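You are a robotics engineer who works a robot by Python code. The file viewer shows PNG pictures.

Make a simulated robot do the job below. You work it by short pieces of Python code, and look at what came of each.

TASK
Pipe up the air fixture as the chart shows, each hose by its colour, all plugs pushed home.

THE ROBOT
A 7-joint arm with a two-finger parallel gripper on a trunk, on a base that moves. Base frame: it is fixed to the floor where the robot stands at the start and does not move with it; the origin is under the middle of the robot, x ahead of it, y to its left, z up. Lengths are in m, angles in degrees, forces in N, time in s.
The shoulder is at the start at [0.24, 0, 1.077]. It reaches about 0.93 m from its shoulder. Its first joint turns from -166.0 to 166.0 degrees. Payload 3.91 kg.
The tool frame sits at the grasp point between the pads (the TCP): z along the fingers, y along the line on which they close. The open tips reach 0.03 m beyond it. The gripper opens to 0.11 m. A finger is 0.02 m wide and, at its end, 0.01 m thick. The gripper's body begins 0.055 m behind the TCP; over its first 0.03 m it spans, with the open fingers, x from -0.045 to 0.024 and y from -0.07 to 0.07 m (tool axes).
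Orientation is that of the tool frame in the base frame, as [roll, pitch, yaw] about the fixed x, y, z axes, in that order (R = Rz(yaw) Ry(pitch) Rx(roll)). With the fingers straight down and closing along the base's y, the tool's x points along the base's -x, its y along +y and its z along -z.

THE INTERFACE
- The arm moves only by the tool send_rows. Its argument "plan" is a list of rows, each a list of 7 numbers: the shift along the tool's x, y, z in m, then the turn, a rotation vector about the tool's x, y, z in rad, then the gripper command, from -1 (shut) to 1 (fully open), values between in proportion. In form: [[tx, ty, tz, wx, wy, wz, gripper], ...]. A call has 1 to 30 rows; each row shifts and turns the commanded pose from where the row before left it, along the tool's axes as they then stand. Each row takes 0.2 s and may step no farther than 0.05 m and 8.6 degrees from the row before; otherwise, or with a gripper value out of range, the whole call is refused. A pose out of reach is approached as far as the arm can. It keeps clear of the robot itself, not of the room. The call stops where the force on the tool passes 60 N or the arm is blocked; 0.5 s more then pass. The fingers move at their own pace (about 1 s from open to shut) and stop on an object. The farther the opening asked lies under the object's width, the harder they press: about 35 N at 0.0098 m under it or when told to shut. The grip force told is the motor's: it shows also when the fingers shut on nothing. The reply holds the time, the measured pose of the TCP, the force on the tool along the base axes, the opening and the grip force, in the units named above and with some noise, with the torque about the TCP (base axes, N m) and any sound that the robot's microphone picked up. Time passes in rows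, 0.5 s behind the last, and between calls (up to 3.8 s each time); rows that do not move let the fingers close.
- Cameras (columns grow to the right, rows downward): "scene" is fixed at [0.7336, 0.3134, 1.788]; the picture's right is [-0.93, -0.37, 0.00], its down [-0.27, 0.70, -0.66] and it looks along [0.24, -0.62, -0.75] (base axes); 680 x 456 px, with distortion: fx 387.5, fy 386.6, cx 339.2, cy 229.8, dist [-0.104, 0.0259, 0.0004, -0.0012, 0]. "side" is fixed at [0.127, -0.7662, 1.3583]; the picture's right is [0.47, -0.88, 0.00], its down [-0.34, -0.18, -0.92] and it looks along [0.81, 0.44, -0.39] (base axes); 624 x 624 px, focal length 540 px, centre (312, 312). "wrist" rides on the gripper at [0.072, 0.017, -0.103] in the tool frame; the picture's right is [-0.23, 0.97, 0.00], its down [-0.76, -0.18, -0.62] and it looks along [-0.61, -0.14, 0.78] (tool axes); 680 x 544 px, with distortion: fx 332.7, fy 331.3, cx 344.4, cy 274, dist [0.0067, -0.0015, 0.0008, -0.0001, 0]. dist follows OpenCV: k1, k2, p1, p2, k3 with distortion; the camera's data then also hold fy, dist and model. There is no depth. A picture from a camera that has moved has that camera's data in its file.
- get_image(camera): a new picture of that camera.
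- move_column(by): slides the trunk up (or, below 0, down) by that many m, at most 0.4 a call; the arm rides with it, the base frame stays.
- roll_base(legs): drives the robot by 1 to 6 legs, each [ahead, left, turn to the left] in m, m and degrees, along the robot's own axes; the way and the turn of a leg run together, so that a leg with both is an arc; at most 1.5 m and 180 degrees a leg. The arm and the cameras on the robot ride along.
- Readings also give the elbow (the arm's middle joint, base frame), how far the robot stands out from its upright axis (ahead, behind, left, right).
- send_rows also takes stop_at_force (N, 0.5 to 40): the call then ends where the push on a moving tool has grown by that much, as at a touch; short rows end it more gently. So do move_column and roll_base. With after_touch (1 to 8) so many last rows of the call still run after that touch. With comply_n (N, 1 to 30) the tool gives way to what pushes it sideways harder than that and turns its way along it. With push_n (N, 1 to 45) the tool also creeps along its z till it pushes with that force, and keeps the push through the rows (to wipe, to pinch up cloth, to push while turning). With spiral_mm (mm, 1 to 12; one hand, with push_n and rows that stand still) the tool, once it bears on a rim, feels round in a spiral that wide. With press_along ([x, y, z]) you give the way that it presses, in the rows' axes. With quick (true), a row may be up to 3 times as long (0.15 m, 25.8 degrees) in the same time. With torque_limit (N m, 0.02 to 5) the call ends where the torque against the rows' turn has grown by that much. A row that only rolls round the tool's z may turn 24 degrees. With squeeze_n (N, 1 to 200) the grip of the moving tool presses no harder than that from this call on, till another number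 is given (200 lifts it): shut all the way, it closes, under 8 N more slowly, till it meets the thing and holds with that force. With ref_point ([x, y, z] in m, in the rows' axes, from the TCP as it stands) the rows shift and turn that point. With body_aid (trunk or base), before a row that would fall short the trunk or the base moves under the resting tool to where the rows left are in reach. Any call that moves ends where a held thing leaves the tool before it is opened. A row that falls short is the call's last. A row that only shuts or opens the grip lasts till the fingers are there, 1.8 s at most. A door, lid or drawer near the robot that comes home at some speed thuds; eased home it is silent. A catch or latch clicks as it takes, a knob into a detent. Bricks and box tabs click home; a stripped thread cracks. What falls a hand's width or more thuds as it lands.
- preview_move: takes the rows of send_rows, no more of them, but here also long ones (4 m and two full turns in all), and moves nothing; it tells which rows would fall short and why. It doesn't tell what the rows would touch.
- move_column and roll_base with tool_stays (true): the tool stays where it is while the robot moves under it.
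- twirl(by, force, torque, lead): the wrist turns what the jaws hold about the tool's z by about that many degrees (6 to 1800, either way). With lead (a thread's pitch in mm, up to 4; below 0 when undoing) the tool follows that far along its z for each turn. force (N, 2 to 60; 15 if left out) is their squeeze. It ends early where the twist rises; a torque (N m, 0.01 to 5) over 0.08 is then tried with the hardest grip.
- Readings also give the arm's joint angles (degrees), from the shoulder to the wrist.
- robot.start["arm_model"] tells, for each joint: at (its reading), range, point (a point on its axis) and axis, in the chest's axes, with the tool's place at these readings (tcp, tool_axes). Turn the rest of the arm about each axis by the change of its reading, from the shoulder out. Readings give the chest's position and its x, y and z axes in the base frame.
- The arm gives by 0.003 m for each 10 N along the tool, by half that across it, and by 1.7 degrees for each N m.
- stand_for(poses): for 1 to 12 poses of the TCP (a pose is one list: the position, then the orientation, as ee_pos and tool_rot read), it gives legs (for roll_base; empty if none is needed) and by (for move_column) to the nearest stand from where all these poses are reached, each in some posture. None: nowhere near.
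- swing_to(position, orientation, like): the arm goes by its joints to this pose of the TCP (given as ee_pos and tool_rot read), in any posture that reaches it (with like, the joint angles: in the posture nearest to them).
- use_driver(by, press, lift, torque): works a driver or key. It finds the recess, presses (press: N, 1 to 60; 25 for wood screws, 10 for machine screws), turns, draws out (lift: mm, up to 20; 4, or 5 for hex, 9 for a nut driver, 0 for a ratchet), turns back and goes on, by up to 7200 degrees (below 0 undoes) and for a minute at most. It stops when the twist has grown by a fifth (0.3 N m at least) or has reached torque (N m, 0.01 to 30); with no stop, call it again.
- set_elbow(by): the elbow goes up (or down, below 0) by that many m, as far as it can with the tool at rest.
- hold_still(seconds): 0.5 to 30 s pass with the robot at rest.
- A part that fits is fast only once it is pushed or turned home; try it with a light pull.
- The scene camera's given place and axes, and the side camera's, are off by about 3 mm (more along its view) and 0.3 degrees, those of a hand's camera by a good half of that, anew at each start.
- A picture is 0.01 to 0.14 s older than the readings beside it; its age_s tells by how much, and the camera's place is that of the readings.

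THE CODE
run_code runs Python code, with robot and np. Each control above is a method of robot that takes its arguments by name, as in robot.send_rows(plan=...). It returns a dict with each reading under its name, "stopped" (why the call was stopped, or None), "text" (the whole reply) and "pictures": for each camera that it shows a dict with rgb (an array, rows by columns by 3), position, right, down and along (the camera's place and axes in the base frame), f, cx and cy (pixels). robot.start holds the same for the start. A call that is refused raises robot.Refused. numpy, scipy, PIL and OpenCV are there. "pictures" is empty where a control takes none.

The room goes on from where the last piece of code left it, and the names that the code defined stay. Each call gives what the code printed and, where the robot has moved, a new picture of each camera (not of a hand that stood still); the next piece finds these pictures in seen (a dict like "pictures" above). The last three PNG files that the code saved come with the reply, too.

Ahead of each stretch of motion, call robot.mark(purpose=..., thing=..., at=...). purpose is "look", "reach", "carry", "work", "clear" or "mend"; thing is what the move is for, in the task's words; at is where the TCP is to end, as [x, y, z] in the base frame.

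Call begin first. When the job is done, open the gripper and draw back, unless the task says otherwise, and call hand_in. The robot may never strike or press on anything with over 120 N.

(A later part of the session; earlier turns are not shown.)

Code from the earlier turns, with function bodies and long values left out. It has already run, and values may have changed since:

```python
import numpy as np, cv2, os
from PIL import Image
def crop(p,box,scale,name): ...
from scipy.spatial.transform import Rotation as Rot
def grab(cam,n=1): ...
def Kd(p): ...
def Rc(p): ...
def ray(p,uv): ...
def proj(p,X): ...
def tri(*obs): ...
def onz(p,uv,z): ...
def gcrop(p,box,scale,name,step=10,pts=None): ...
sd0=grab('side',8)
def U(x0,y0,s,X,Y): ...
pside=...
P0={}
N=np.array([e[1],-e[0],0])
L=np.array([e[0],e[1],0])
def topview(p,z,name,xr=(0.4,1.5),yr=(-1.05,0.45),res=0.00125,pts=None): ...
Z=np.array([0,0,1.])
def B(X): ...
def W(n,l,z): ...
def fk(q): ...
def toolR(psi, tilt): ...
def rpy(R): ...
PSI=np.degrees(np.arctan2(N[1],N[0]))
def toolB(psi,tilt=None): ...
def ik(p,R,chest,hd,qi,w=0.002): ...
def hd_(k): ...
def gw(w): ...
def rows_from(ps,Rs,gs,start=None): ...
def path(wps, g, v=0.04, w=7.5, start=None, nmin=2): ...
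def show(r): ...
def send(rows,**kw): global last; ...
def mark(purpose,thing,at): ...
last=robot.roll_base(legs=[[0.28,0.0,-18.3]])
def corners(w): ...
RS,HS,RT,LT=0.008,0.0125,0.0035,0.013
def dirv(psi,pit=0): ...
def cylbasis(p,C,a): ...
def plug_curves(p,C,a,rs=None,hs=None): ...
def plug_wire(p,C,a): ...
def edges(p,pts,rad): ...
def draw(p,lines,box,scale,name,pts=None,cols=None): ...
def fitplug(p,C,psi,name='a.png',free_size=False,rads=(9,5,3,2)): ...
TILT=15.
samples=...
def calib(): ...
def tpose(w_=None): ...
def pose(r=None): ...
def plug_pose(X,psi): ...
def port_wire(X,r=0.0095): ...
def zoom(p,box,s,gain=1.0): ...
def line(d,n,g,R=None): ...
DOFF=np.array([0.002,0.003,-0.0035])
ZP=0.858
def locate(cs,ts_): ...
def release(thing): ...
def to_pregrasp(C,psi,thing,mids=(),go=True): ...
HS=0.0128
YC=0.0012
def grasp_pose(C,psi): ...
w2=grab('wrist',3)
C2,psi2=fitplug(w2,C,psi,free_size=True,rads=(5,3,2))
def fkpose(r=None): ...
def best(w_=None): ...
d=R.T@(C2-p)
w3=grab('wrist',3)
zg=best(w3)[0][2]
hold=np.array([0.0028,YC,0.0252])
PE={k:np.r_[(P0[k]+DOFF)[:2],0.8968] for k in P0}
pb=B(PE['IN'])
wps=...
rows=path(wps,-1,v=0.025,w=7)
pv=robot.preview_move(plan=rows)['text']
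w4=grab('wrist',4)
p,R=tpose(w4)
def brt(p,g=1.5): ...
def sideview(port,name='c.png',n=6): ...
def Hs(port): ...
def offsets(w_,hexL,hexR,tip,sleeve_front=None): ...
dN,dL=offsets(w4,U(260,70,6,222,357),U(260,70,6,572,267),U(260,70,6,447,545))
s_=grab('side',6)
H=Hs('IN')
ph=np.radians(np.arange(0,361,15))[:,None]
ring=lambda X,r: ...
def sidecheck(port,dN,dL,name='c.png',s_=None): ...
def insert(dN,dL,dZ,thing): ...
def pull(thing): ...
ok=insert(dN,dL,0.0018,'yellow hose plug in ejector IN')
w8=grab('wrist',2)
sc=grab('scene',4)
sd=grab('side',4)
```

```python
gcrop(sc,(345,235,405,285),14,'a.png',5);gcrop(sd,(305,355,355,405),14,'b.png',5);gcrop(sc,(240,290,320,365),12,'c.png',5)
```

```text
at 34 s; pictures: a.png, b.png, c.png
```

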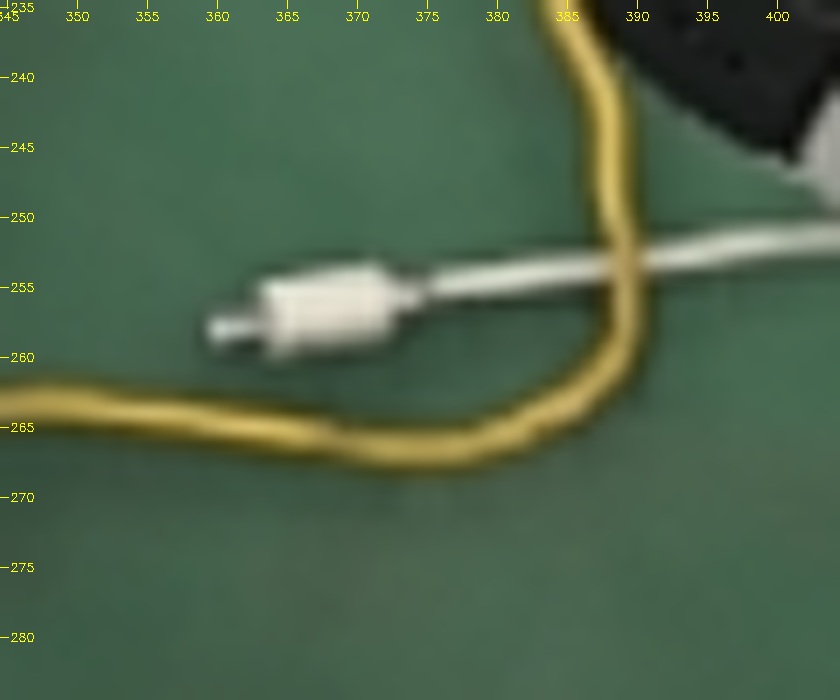

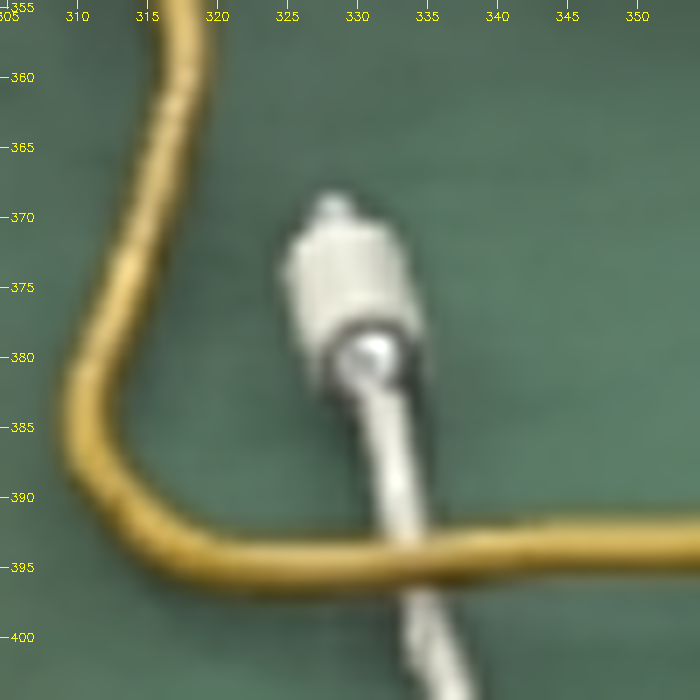

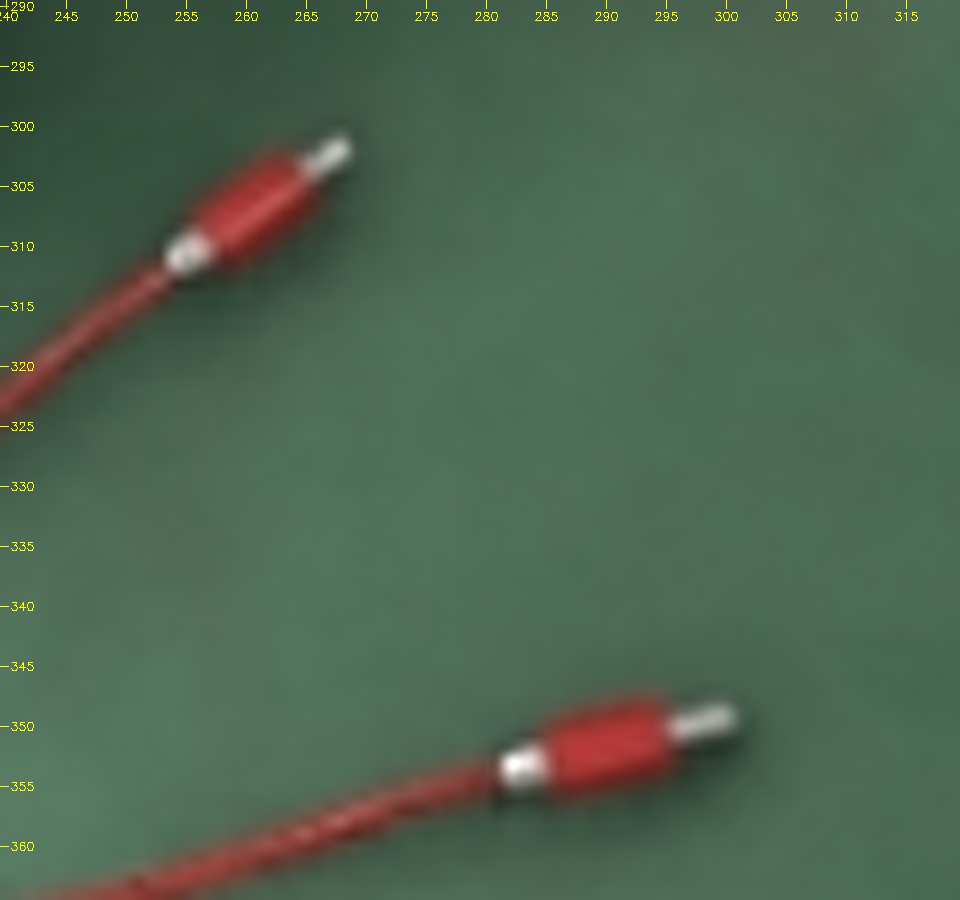

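```python
C,psi=locate([(sc,U(345,235,14,328,308)),(sd,U(305,355,14,354,308))],[(sc,U(345,235,14,208,333)),(sd,U(305,355,14,332,208))])
for a,b in (((330,435),(130,260)),):
    print('yellow hose',B(tri((sc,U(345,235,14,*a)),(sd,U(305,355,14,*b)))[0]))
OFF=0.0252
def to_pregrasp(C,psi,thing,mids=(),go=True,w=0.038,h=0.045):
    p,R=pose();pg,Rg=grasp_pose(C,psi)
    wps=[(p-R[:,2]*0.04-0.005*N,R)]+list(mids)+[(pg+Z*h,Rg)]
    rows=path(wps,lambda u:[gw(0.034) if x<0.25 else gw(w) for x in u],v=0.04,w=8)
    pv=robot.preview_move(plan=rows)['text'];print(len(rows),pv)
    if go and 'every row' in pv:
        mark('reach',thing,wps[-1][0]);send(rows)
    return rows
release('yellow plug in ejector IN')
to_pregrasp(C,psi,'white hose plug',w=0.034,h=0.05)
w1=grab('wrist',3);samples.append((last['ee_pos'],last['tool_rot'],w1))
C,psi=fitplug(w1,C,psi,free_size=True)
```

```text
located [ 0.913  -0.3796  0.8615] [-0.2129 -0.1276  0.8615] 34.0 0.0269
yellow hose [-0.23175667 -0.10137834  0.86348894]
t 35.0 stopped None | TCP bench [-0.0183 -0.3389  0.9206] rot [179.9, -15.0, -18.3] F(NLZ) [ 0.2 -0.  -0.5] w 0.0344 0.0 q [7.8, 98.2, 101.8, 42.2, 87.1, 78.4, -50.2] elbow z 1.117
   > joints allow a turn about the tool's z of: [220.0, -120.0]
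12 every row is in reach
t 37.9 stopped None | TCP bench [-0.2195 -0.1292  0.9339] rot [-179.9, -15.5, 33.7] F(NLZ) [-0.6  0.2  1.1] w 0.0344 0.1 q [-34.9, 110.2, 96.1, 111.3, 85.5, 86.5, -127.1] elbow z 1.1998
   > joints allow a turn about the tool's z of: [300.0, -40.0]
fit [ 0.9169 -0.3777  0.858 ] [-0.2097 -0.1245  0.858 ] psi 33.8 size [0.0079 0.0127] med res 0.01
at 38 s; pictures: scene, wrist, side, a.png
```

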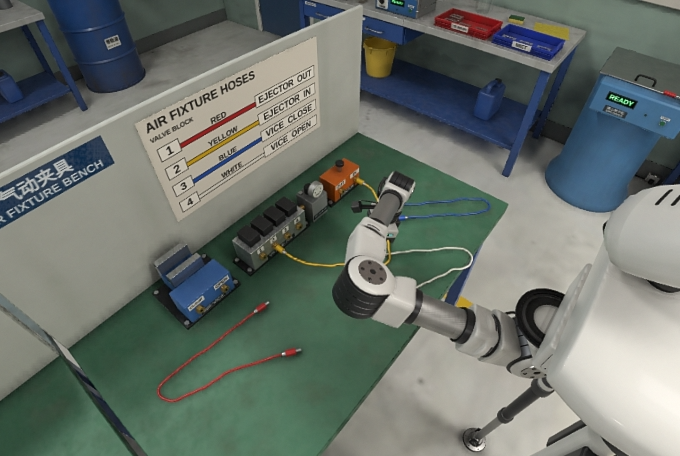

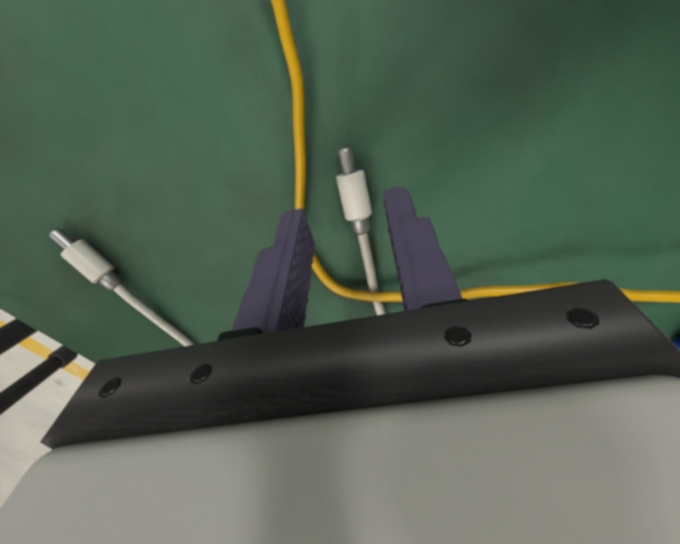

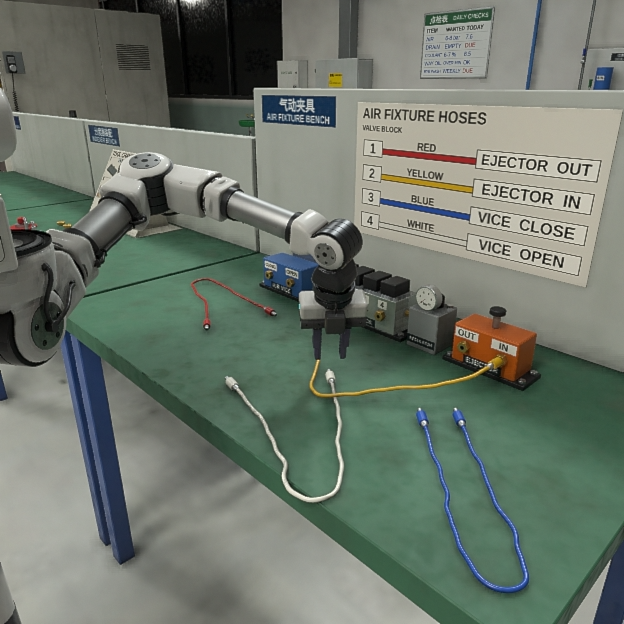

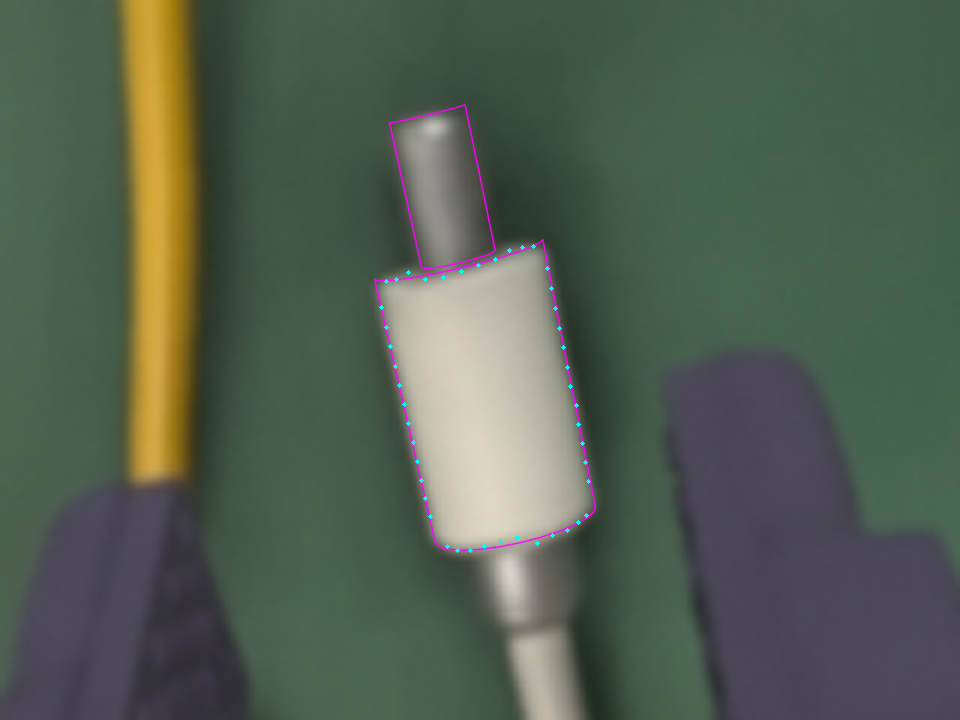

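```python
ZG=0.8824
def grasp(C,psi,thing,w=0.034):
    global w2,w3,zg,hold,Cg
    pg,Rg=grasp_pose(C,psi);pg[2]=ZG;p,R=tpose(w1);pbest=best(w1)[0];p[2]=pbest[2]
    mark('reach',thing,pg)
    send(path([(pg+Z*0.012,Rg),(pg,Rg)],gw(w),v=0.016,start=(p,R)))
    w2=grab('wrist',2);p,R=tpose(w2);Cg,ps=fitplug(w2,C,psi,rads=(6,4,2),name='a.png');d=R.T@(Cg-p);z=best(w2)[0][2];print('plug in tool',d.round(4),'z',z.round(4))
    if abs(d[1]-YC)>0.004 or abs(d[0]-0.002)>0.004 or abs(z-ZG)>0.003 or last['force'][2]>5: print('CHECK');return False
    dz=ZG-z if abs(ZG-z)>0.0006 else 0
    send(line(dz*Z+R[:,1]*(d[1]-YC),1,-1,R)+line(0*Z,1,-1,R))
    w3=grab('wrist',3);zg=(best(w3)[0][2]+z+dz)/2;samples.append((last['ee_pos'],last['tool_rot'],w3))
    hx_=(d[0]*np.cos(np.radians(TILT))+d[2]*np.sin(np.radians(TILT)))   # ahead of the TCP, level
    hold=toolB(0).T@np.array([hx_,0,ZP-zg]);hold[1]=YC;print('zg',zg.round(4),'hold',hold.round(4))
    return 0.012<last['gripper_width']<0.017
ZPORT=0.8970
def carry(mids,port,thing,v=0.025,w=7):
    global w4
    pb=B(PE[port]);wps=[plug_pose(a,b) for a,b in mids]+[plug_pose(W(pb[0]-0.037,pb[1],ZPORT),PSI)]
    rows=path(wps,-1,v=v,w=w);pv=robot.preview_move(plan=rows)['text'];print(len(rows),pv)
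    if 'every row' not in pv: return False
    mark('carry',thing,wps[-1][0]);send(rows)
    w4=grab('wrist',4);samples.append((last['ee_pos'],last['tool_rot'],w4));pz=best(w4)[0]
    print('off target',(B(pz)-B(wps[-1][0])).round(4),'plug z',(pz[2]-zg+ZP).round(4))
    Image.fromarray(np.hstack([zoom(w_,(305,145,385,285),6,1.5) for w_ in (w3,w4)])).save('a.png')
    gcrop(brt(w4),(260,70,420,230),6,'b.png');return True
PE['4'][:2]=W(0.0005,-0.0585,0)[:2];PE['3'][:2]=W(0.0005,-0.0083,0)[:2];PE['1'][:2]=W(0.0003,0.0912,0)[:2]
ok=grasp(C,psi,'white hose plug',w=0.025)
if ok: carry([(Cg+Z*0.010+0.008*dirv(psi),psi-2),(W(-0.155,-0.092,0.878),12),(W(-0.085,-0.063,0.894),PSI+6)],'4','white hose plug to valve block port 4',v=0.02)
```

```text
t 39.2 stopped None | TCP bench [-0.216  -0.1285  0.8832] rot [-179.8, -14.8, 33.9] F(NLZ) [-0.1  0.6  0.4] w 0.0248 0.1 q [-33.5, 106.5, 101.3, 111.2, 90.1, 83.2, -128.8] elbow z 1.1731
   > joints allow a turn about the tool's z of: [300.0, -40.0]
fit [ 0.9172 -0.3773  0.858 ] [-0.2096 -0.124   0.858 ] psi 34.2 size [0.008  0.0128] med res 0.24
plug in tool [0.0015 0.0018 0.0265] z 0.8829
t 40.2 stopped None | TCP bench [-0.2151 -0.13    0.8842] rot [-179.8, -14.8, 33.9] F(NLZ) [ 0.7  0.  -0.3] w 0.0145 35.3 q [-33.4, 106.4, 101.3, 111.0, 90.1, 83.2, -128.8] elbow z 1.173
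   > joints allow a turn about the tool's z of: [300.0, -40.0]
zg 0.8829 hold [0.0016 0.0012 0.0262]
11 every row is in reach
t 42.9 stopped None | TCP bench [-0.0464 -0.0577  0.9213] rot [-179.8, -15.1, -18.6] F(NLZ) [-0.2 -0.1 -0.6] w 0.0145 34.7 q [-36.0, 101.4, 97.1, 82.4, 88.7, 74.2, -46.7] elbow z 1.1467
   > joints allow a turn about the tool's z of: [210.0, -130.0]
off target [-0.0015  0.0003 -0.0013] plug z 0.8957
at 43 s; pictures: scene, wrist, side, a.png, b.png
```

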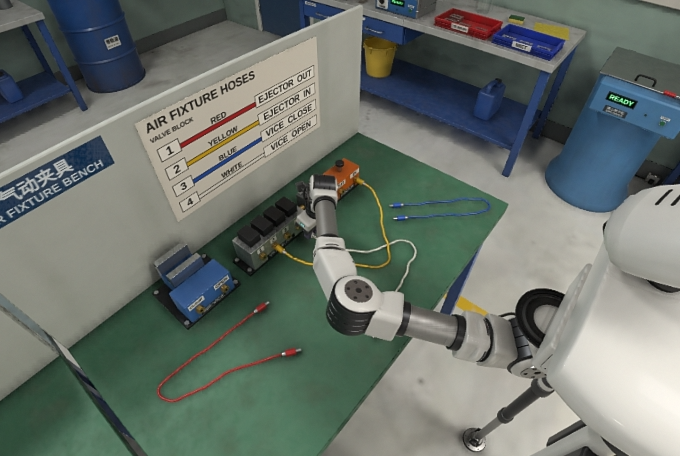

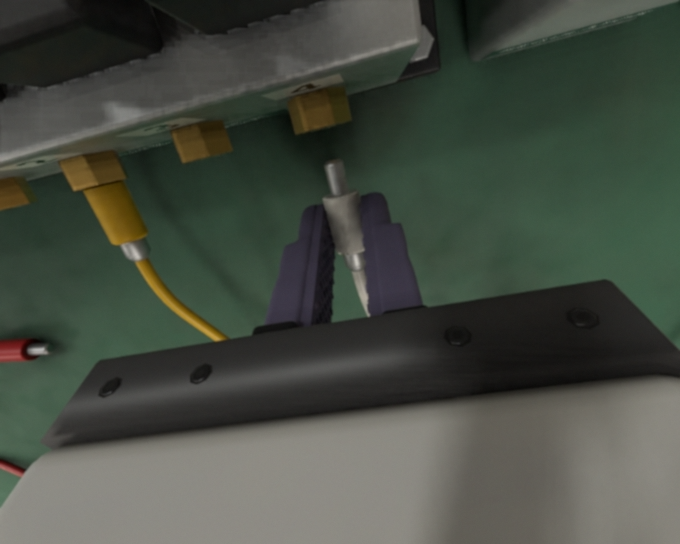

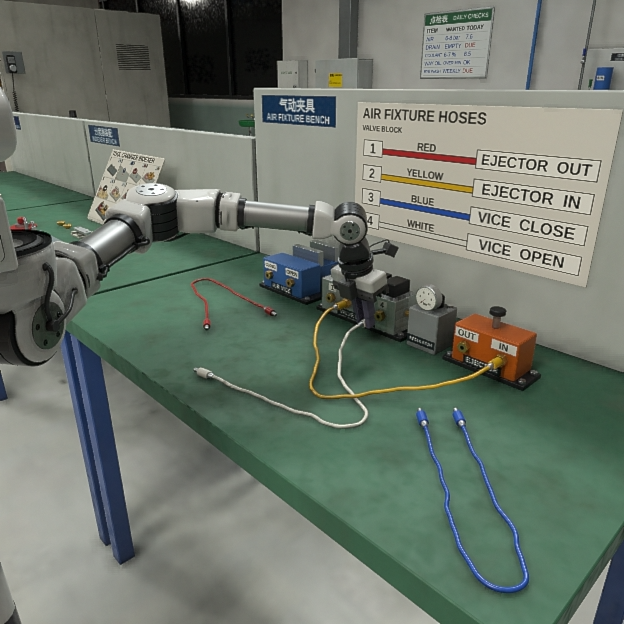

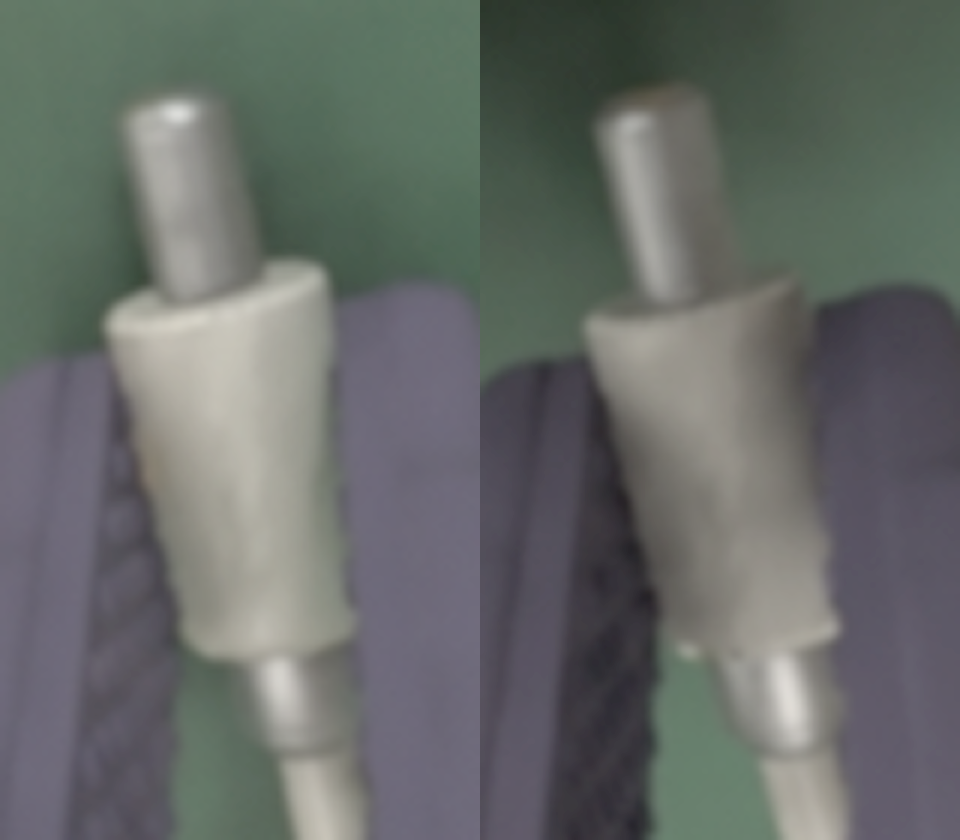

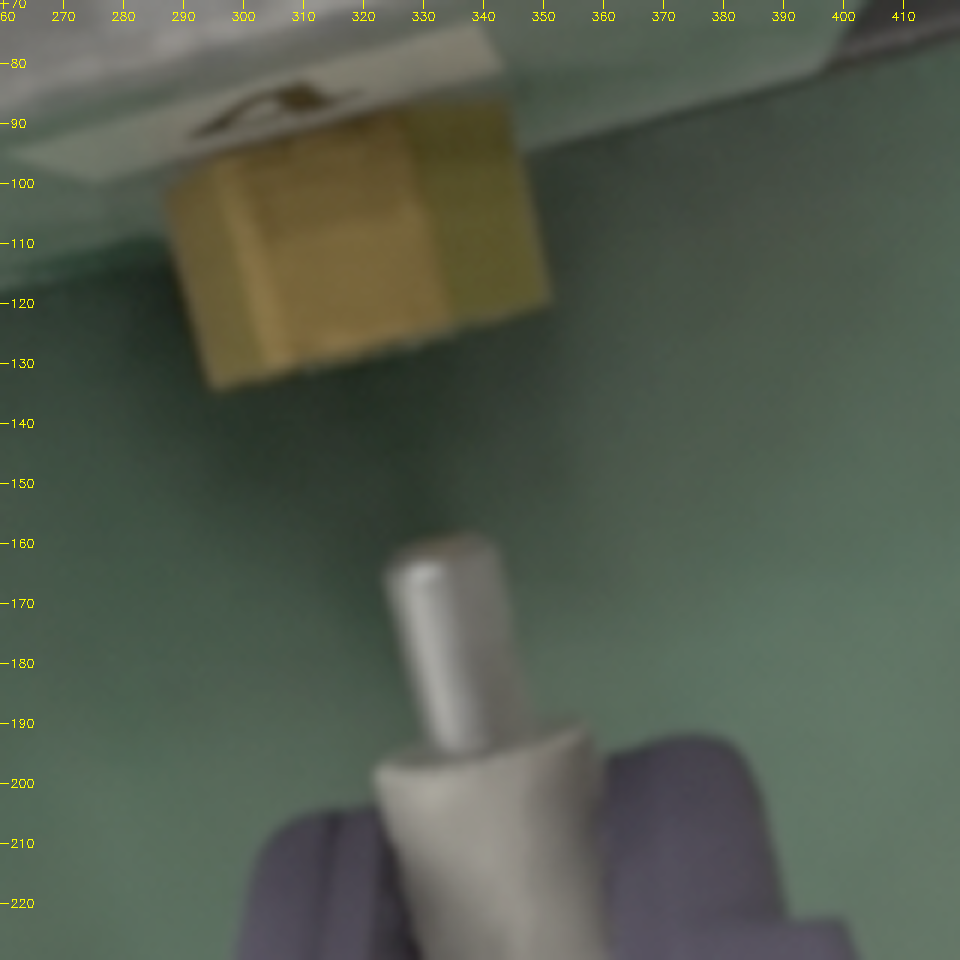

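```python
UB=lambda X,Y:U(260,70,6,X,Y)
dN,dL=offsets(w4,UB(210,394),UB(554,302),UB(442,556))
sidecheck('4',dN,dL)
```

```text
port [ 0.     -0.0571  0.8954] tip [-0.0135 -0.0581  0.8954] dN,dL [0.0136 0.0009] hex width 0.0236
px per mm of z 5.647897932170167
at 43 s; pictures: c.png
```

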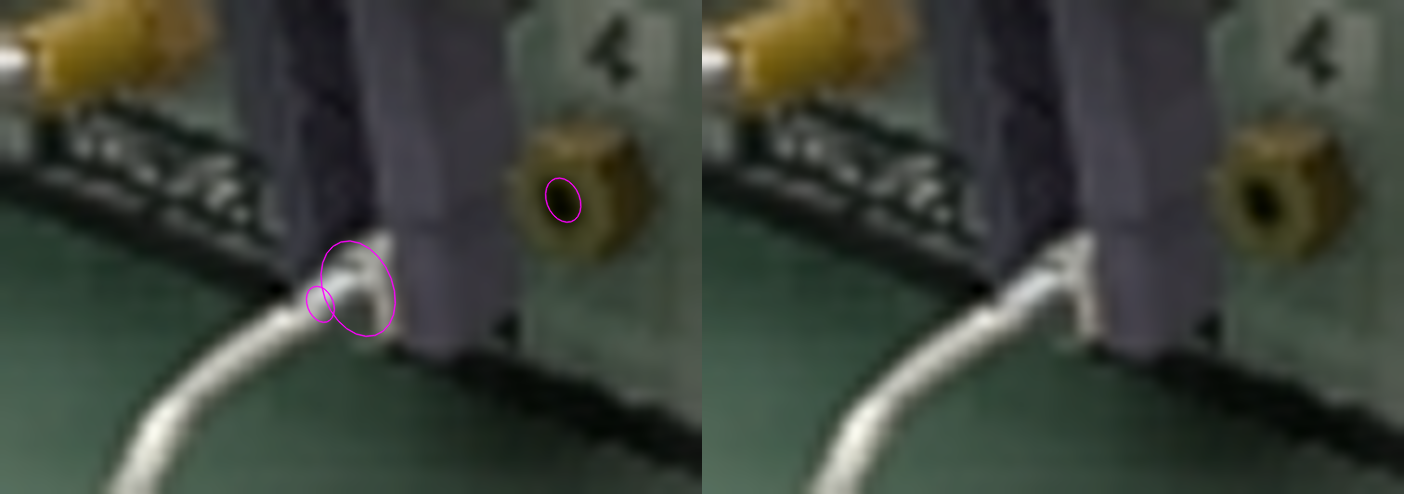

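```python
ok=insert(dN,dL,0.0012,'white hose plug in valve block port 4');print(ok)
w8=grab('wrist',2);sc=grab('scene',4);sd=grab('side',4)
Image.fromarray(zoom(w8,(270,130,410,290),4,1.5)).save('a.png')
topview(sd,0.857,'b.png');gcrop(sc,(240,290,320,365),12,'c.png',5)
```

```text
t 44.6 stopped None | TCP bench [-0.0275 -0.0559  0.9225] rot [-179.9, -15.0, -18.6] F(NLZ) [-3.2 -0.9  1.5] w 0.0145 34.5 q [-33.5, 100.7, 97.2, 76.8, 88.2, 74.6, -43.6] elbow z 1.1411
   > joints allow a turn about the tool's z of: [210.0, -130.0]
in by 0.0062 [0.0198 0.0008 0.0023]
t 45.9 stopped None | TCP bench [-0.0188 -0.0553  0.9234] rot [-179.8, -14.3, -18.4] F(NLZ) [-18.7   0.3   2. ] w 0.0145 35.5 q [-31.9, 100.3, 97.3, 73.5, 87.6, 75.4, -41.8] elbow z 1.1374
   > joints allow a turn about the tool's z of: [210.0, -130.0]
   > heard: snap
in by 0.0141 [-0.0187 -0.0563  0.9232]
t 46.8 stopped None | TCP bench [-0.0204 -0.0573  0.9229] rot [-179.9, -15.5, -18.5] F(NLZ) [ 8.9 -1.8 -0.3] w 0.0145 35.0 q [-32.9, 100.6, 97.3, 75.6, 88.5, 74.2, -43.0] elbow z 1.1423
   > mean force: [6.14, -3.83, 1.1]
   > joints allow a turn about the tool's z of: [210.0, -130.0]
seated at [-0.0202 -0.0571  0.9233]
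True
at 47 s; pictures: scene, wrist, side, a.png, b.png, c.png
```

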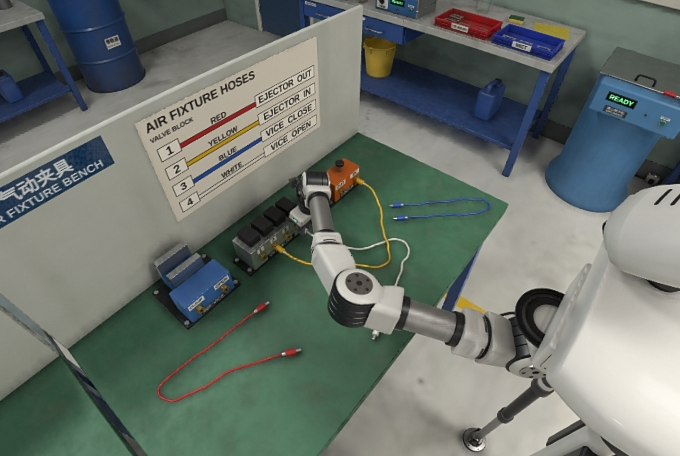

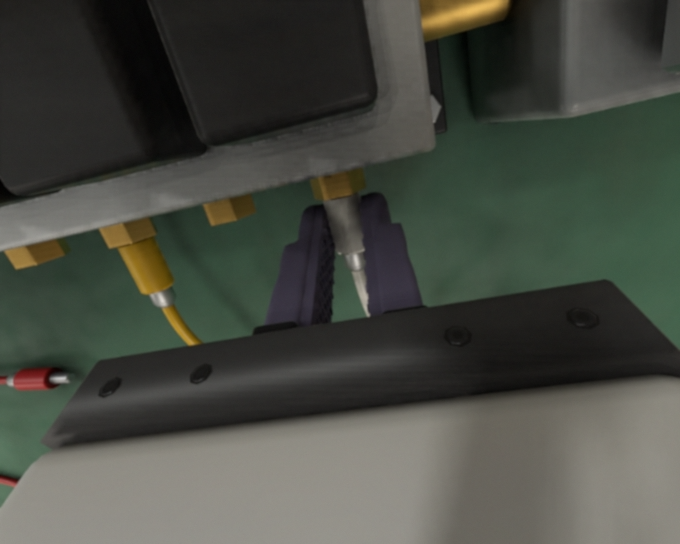

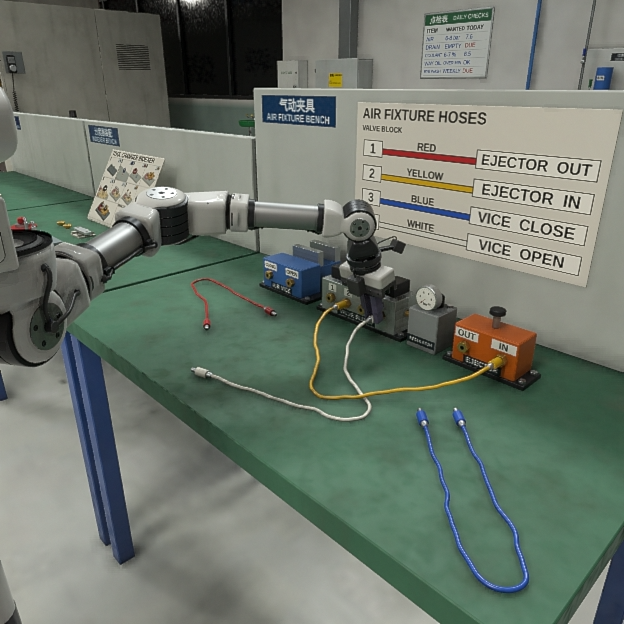

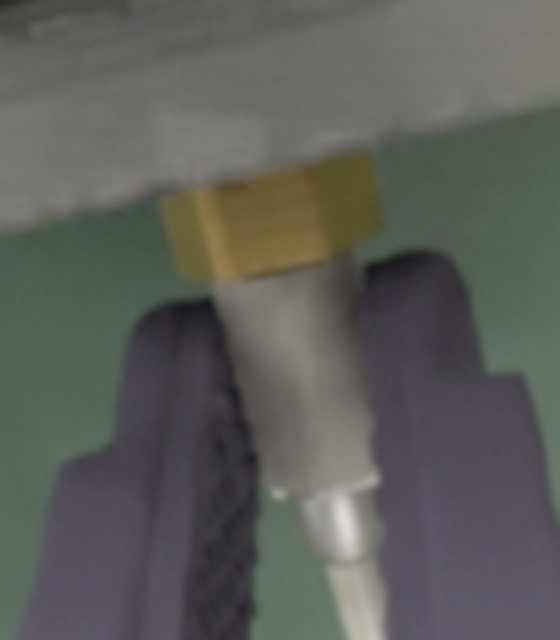

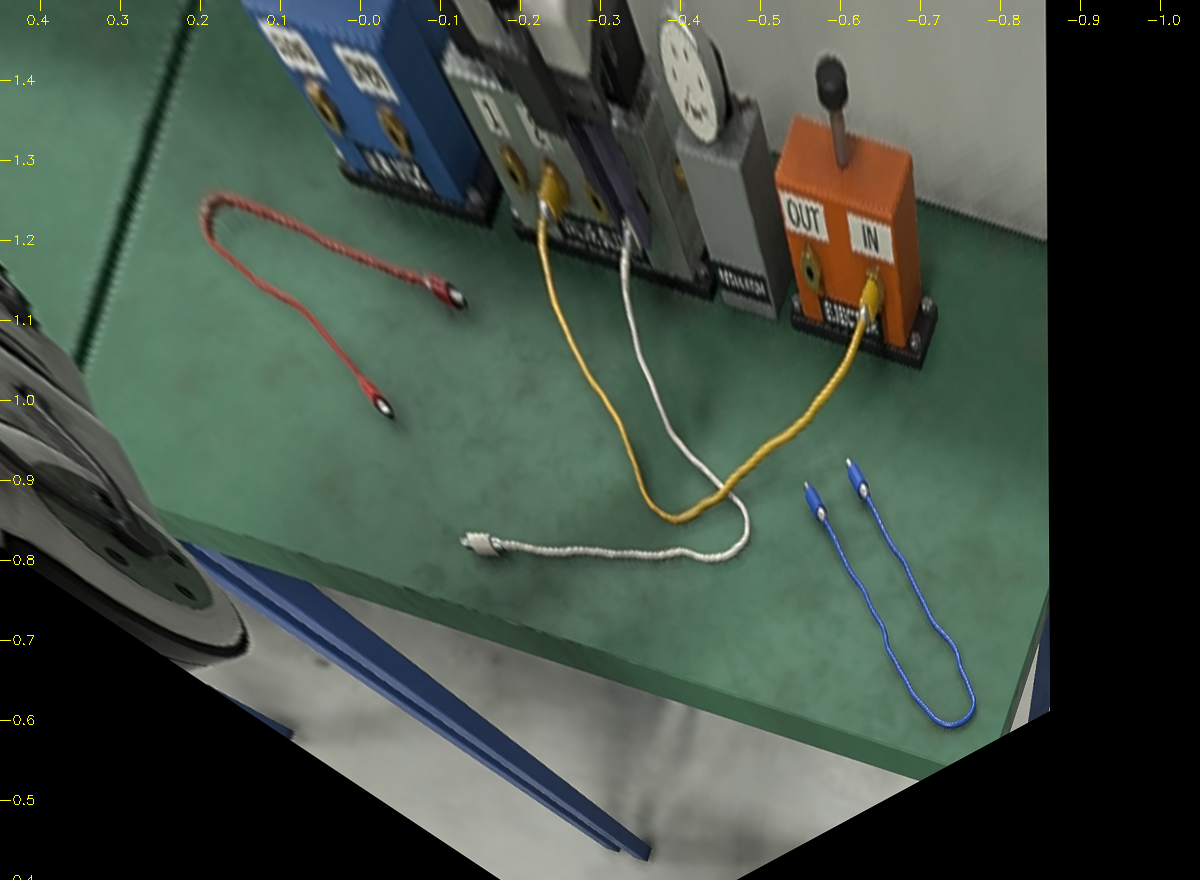

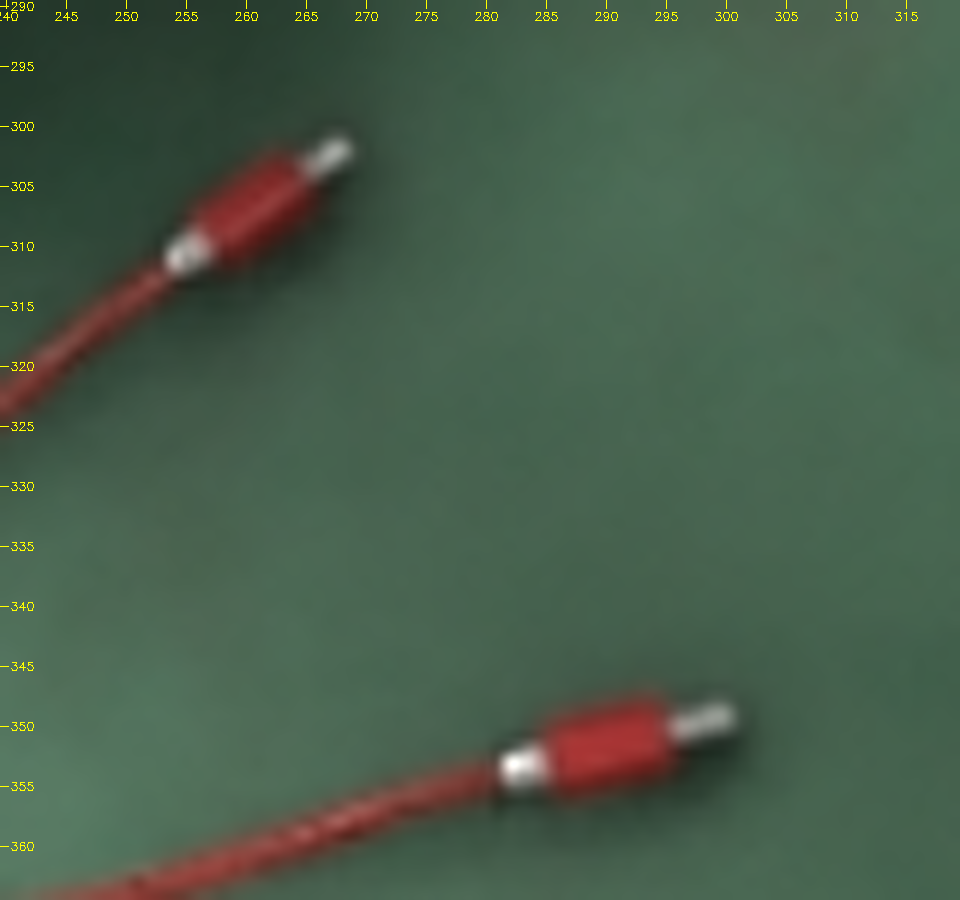

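```python
ZPORT=0.8977
C,psi=locate([(sc,U(240,290,12,256,207))],[(sc,U(240,290,12,348,143))])
release('white plug in port 4')
to_pregrasp(C,psi,'red hose plug',mids=[(W(-0.075,0.07,0.96),toolB(-65))])
w1=grab('wrist',3);samples.append((last['ee_pos'],last['tool_rot'],w1))
C,psi=fitplug(w1,C,psi,free_size=True)
```

```text
located [ 1.129  -0.1082  0.8615] [-0.0936  0.1982  0.8615] -116.9 0.0256
t 47.7 stopped None | TCP bench [-0.0203 -0.0571  0.923 ] rot [-179.9, -14.8, -18.6] F(NLZ) [-0.5 -1.1  0.3] w 0.0346 0.0 q [-32.5, 100.5, 97.3, 74.7, 88.0, 74.8, -42.4] elbow z 1.1405
   > joints allow a turn about the tool's z of: [210.0, -130.0]
15 every row is in reach
t 51.2 stopped None | TCP bench [-0.0903  0.2111  0.9264] rot [-179.9, -15.3, -117.0] F(NLZ) [0.3 0.5 0.8] w 0.0374 0.0 q [-53.6, 92.3, 85.9, 58.6, 74.8, 95.5, 92.5] elbow z 1.0936
   > joints allow a turn about the tool's z of: [80.0, -270.0]
fit [ 1.1296 -0.1059  0.858 ] [-0.0937  0.2005  0.858 ] psi -116.2 size [0.0079 0.0128] med res 0.01
at 51 s; pictures: scene, wrist, side, a.png
```

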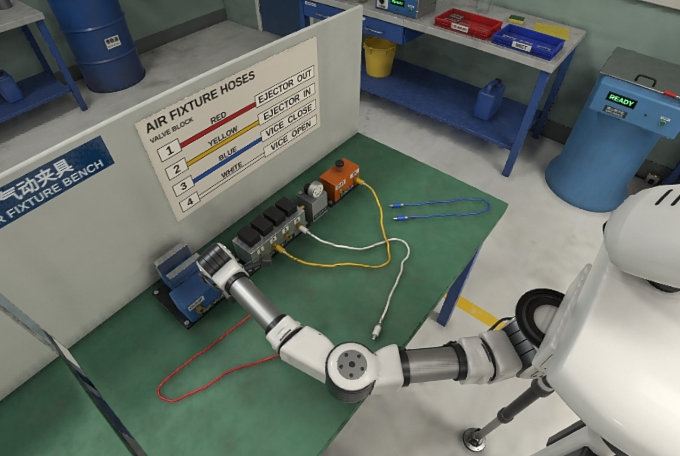

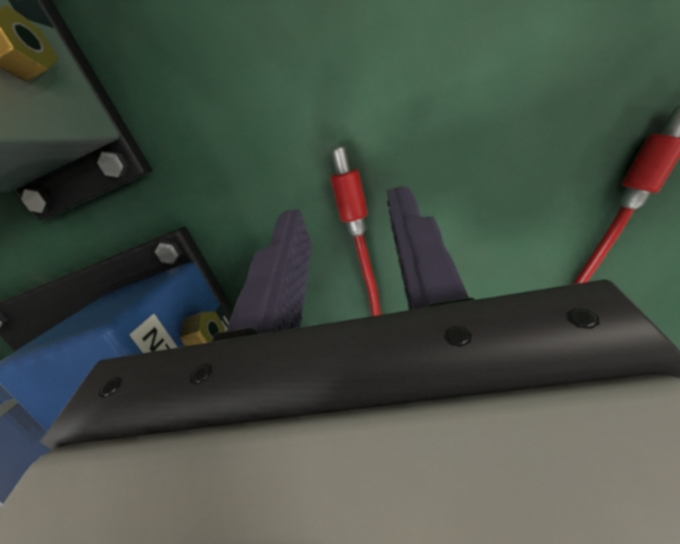

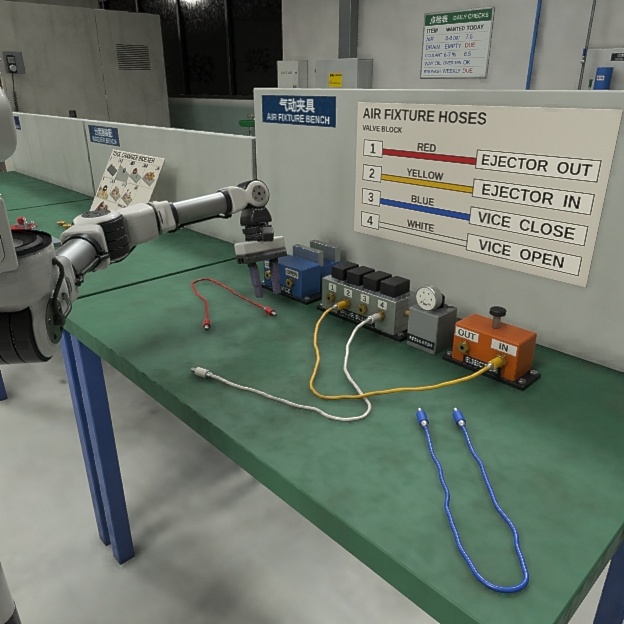

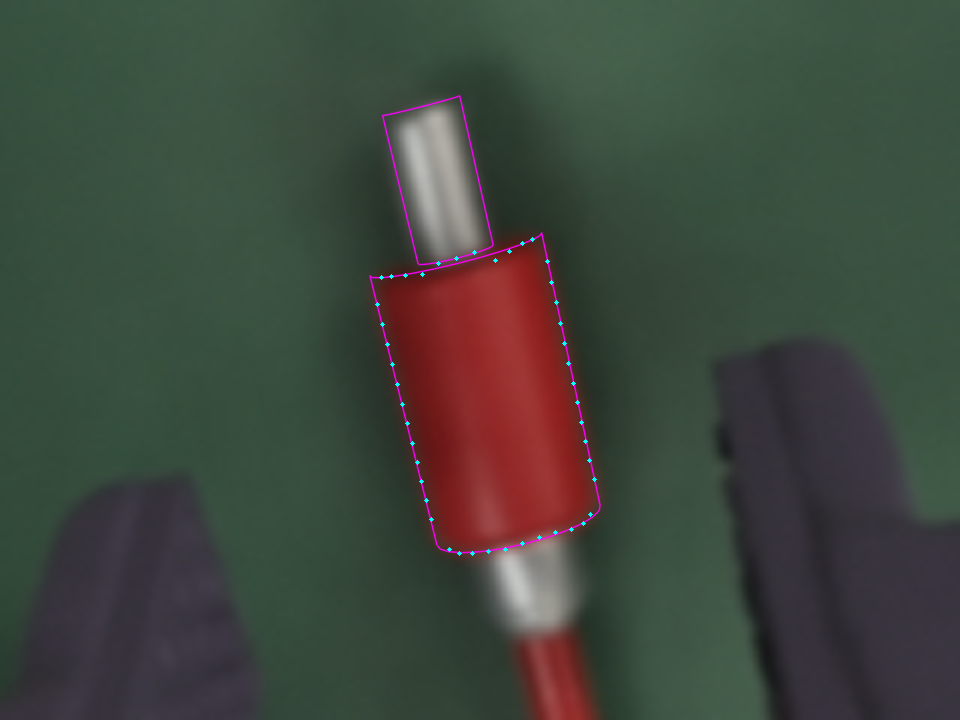

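```python
ok=grasp(C,psi,'red hose plug')
if ok: carry([(Cg+Z*0.022-0.006*L,psi+6),(W(-0.08,0.135,0.90),-65),(W(-0.055,0.096,0.899),PSI-8)],'1','red hose plug to valve block port 1')
```

```text
t 52.4 stopped None | TCP bench [-0.0913  0.2097  0.8816] rot [-180.0, -15.0, -116.3] F(NLZ) [-0.1 -1.2  0.2] w 0.0345 0.0 q [-54.0, 89.0, 88.0, 59.9, 77.0, 91.8, 91.9] elbow z 1.0728
   > joints allow a turn about the tool's z of: [80.0, -270.0]
fit [ 1.1301 -0.1074  0.858 ] [-0.0927  0.1993  0.858 ] psi -116.0 size [0.008  0.0128] med res 0.22
plug in tool [0.0036 0.0017 0.0243] z 0.8818
t 53.6 stopped None | TCP bench [-0.0906  0.209   0.8829] rot [-180.0, -15.0, -116.3] F(NLZ) [-0.3  0.8 -0.1] w 0.0143 35.4 q [-54.0, 89.0, 87.9, 59.9, 77.0, 91.8, 91.9] elbow z 1.0729
   > joints allow a turn about the tool's z of: [80.0, -270.0]
zg 0.8823 hold [0.0032 0.0012 0.026 ]
16 every row is in reach
t 57.2 stopped None | TCP bench [-0.0469  0.0927  0.9241] rot [-179.7, -15.3, -18.5] F(NLZ) [ 0.2 -1.1 -0.4] w 0.0143 35.4 q [-50.2, 98.9, 93.7, 81.2, 88.8, 74.7, -31.5] elbow z 1.1308
   > joints allow a turn about the tool's z of: [200.0, -140.0]
off target [-0.0013 -0.0006  0.0011] plug z 0.8988
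at 57 s; pictures: scene, wrist, side, a.png, b.png
```

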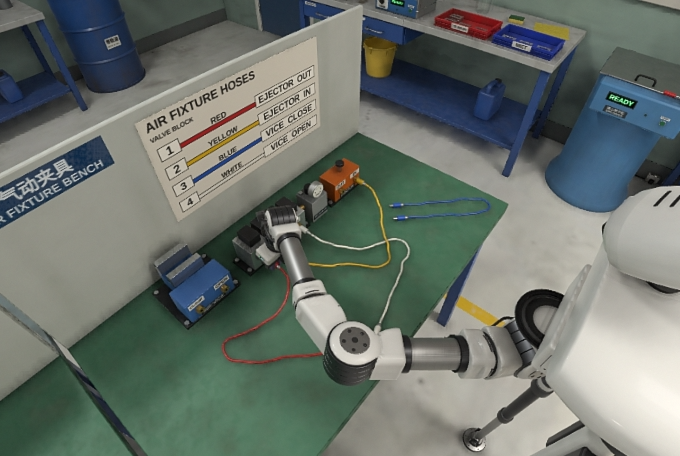

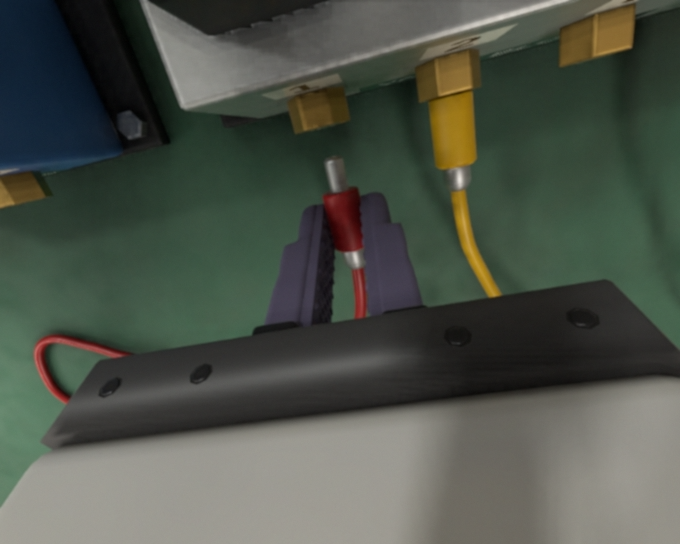

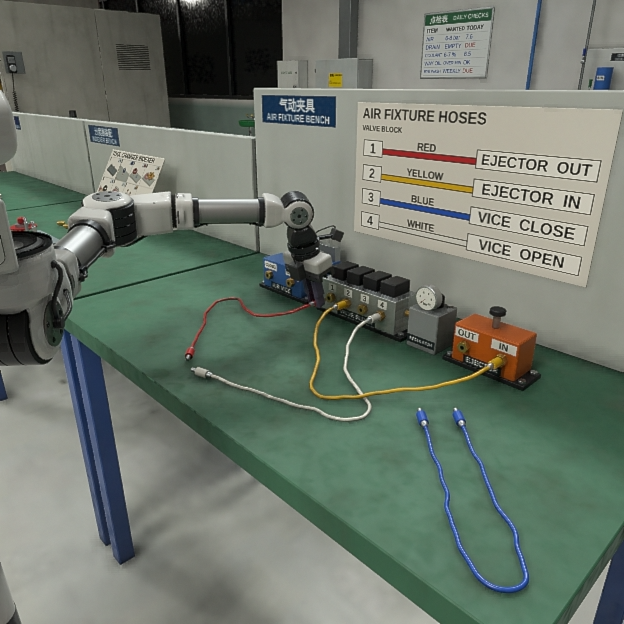

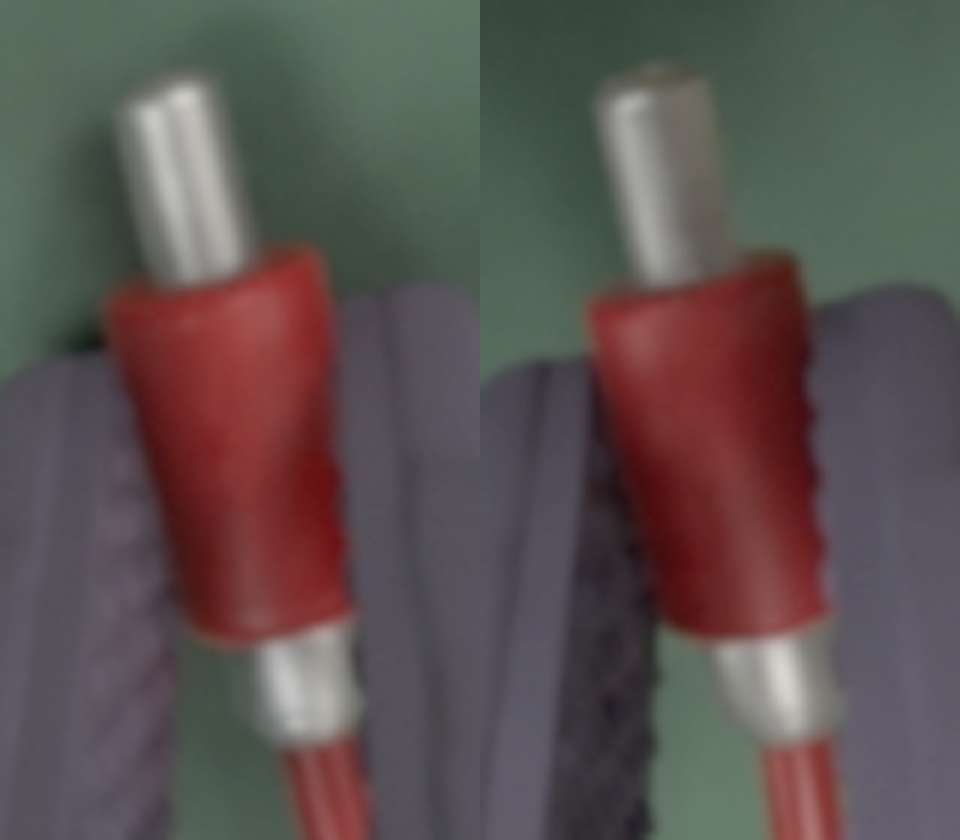

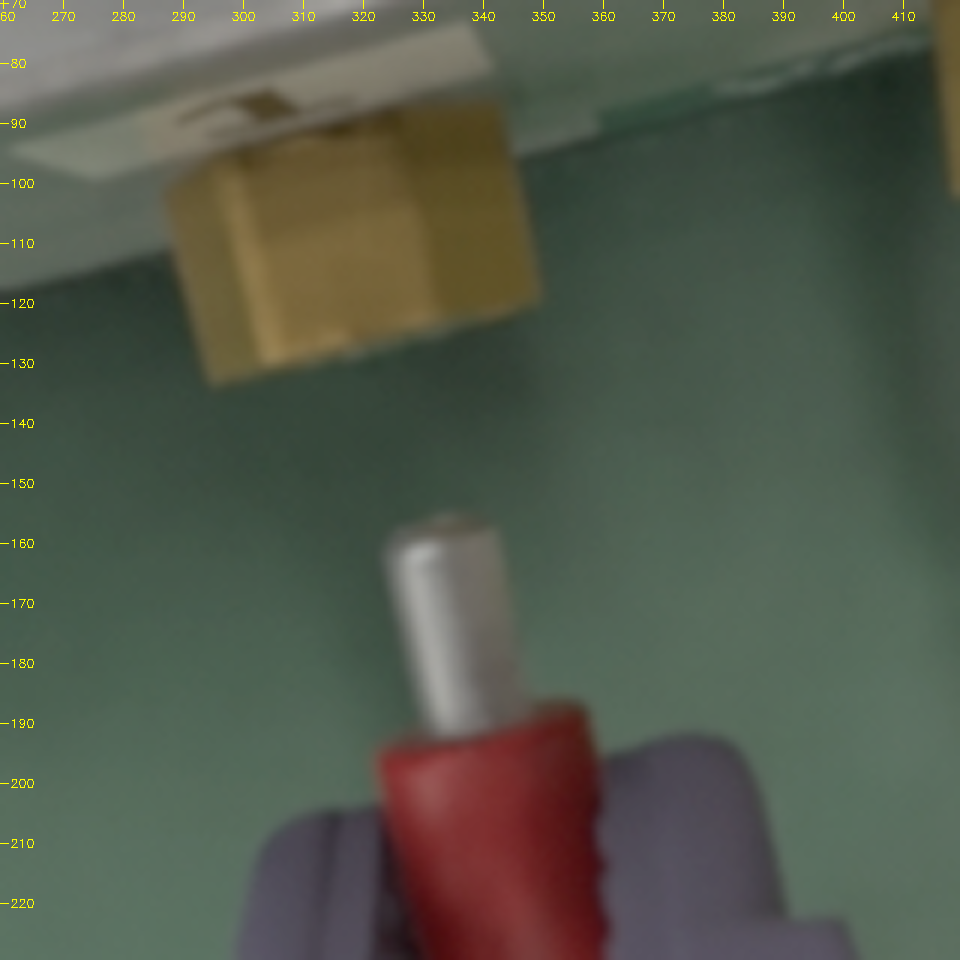

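```python
dN,dL=offsets(w4,UB(208,389),UB(543,303),UB(440,536))
sidecheck('1',dN,dL)
```

```text
port [-6.000e-04  9.150e-02  8.981e-01] tip [-0.013   0.09    0.8981] dN,dL [0.0124 0.0015] hex width 0.0228
px per mm of z 5.267238841512551
at 57 s; pictures: c.png
```

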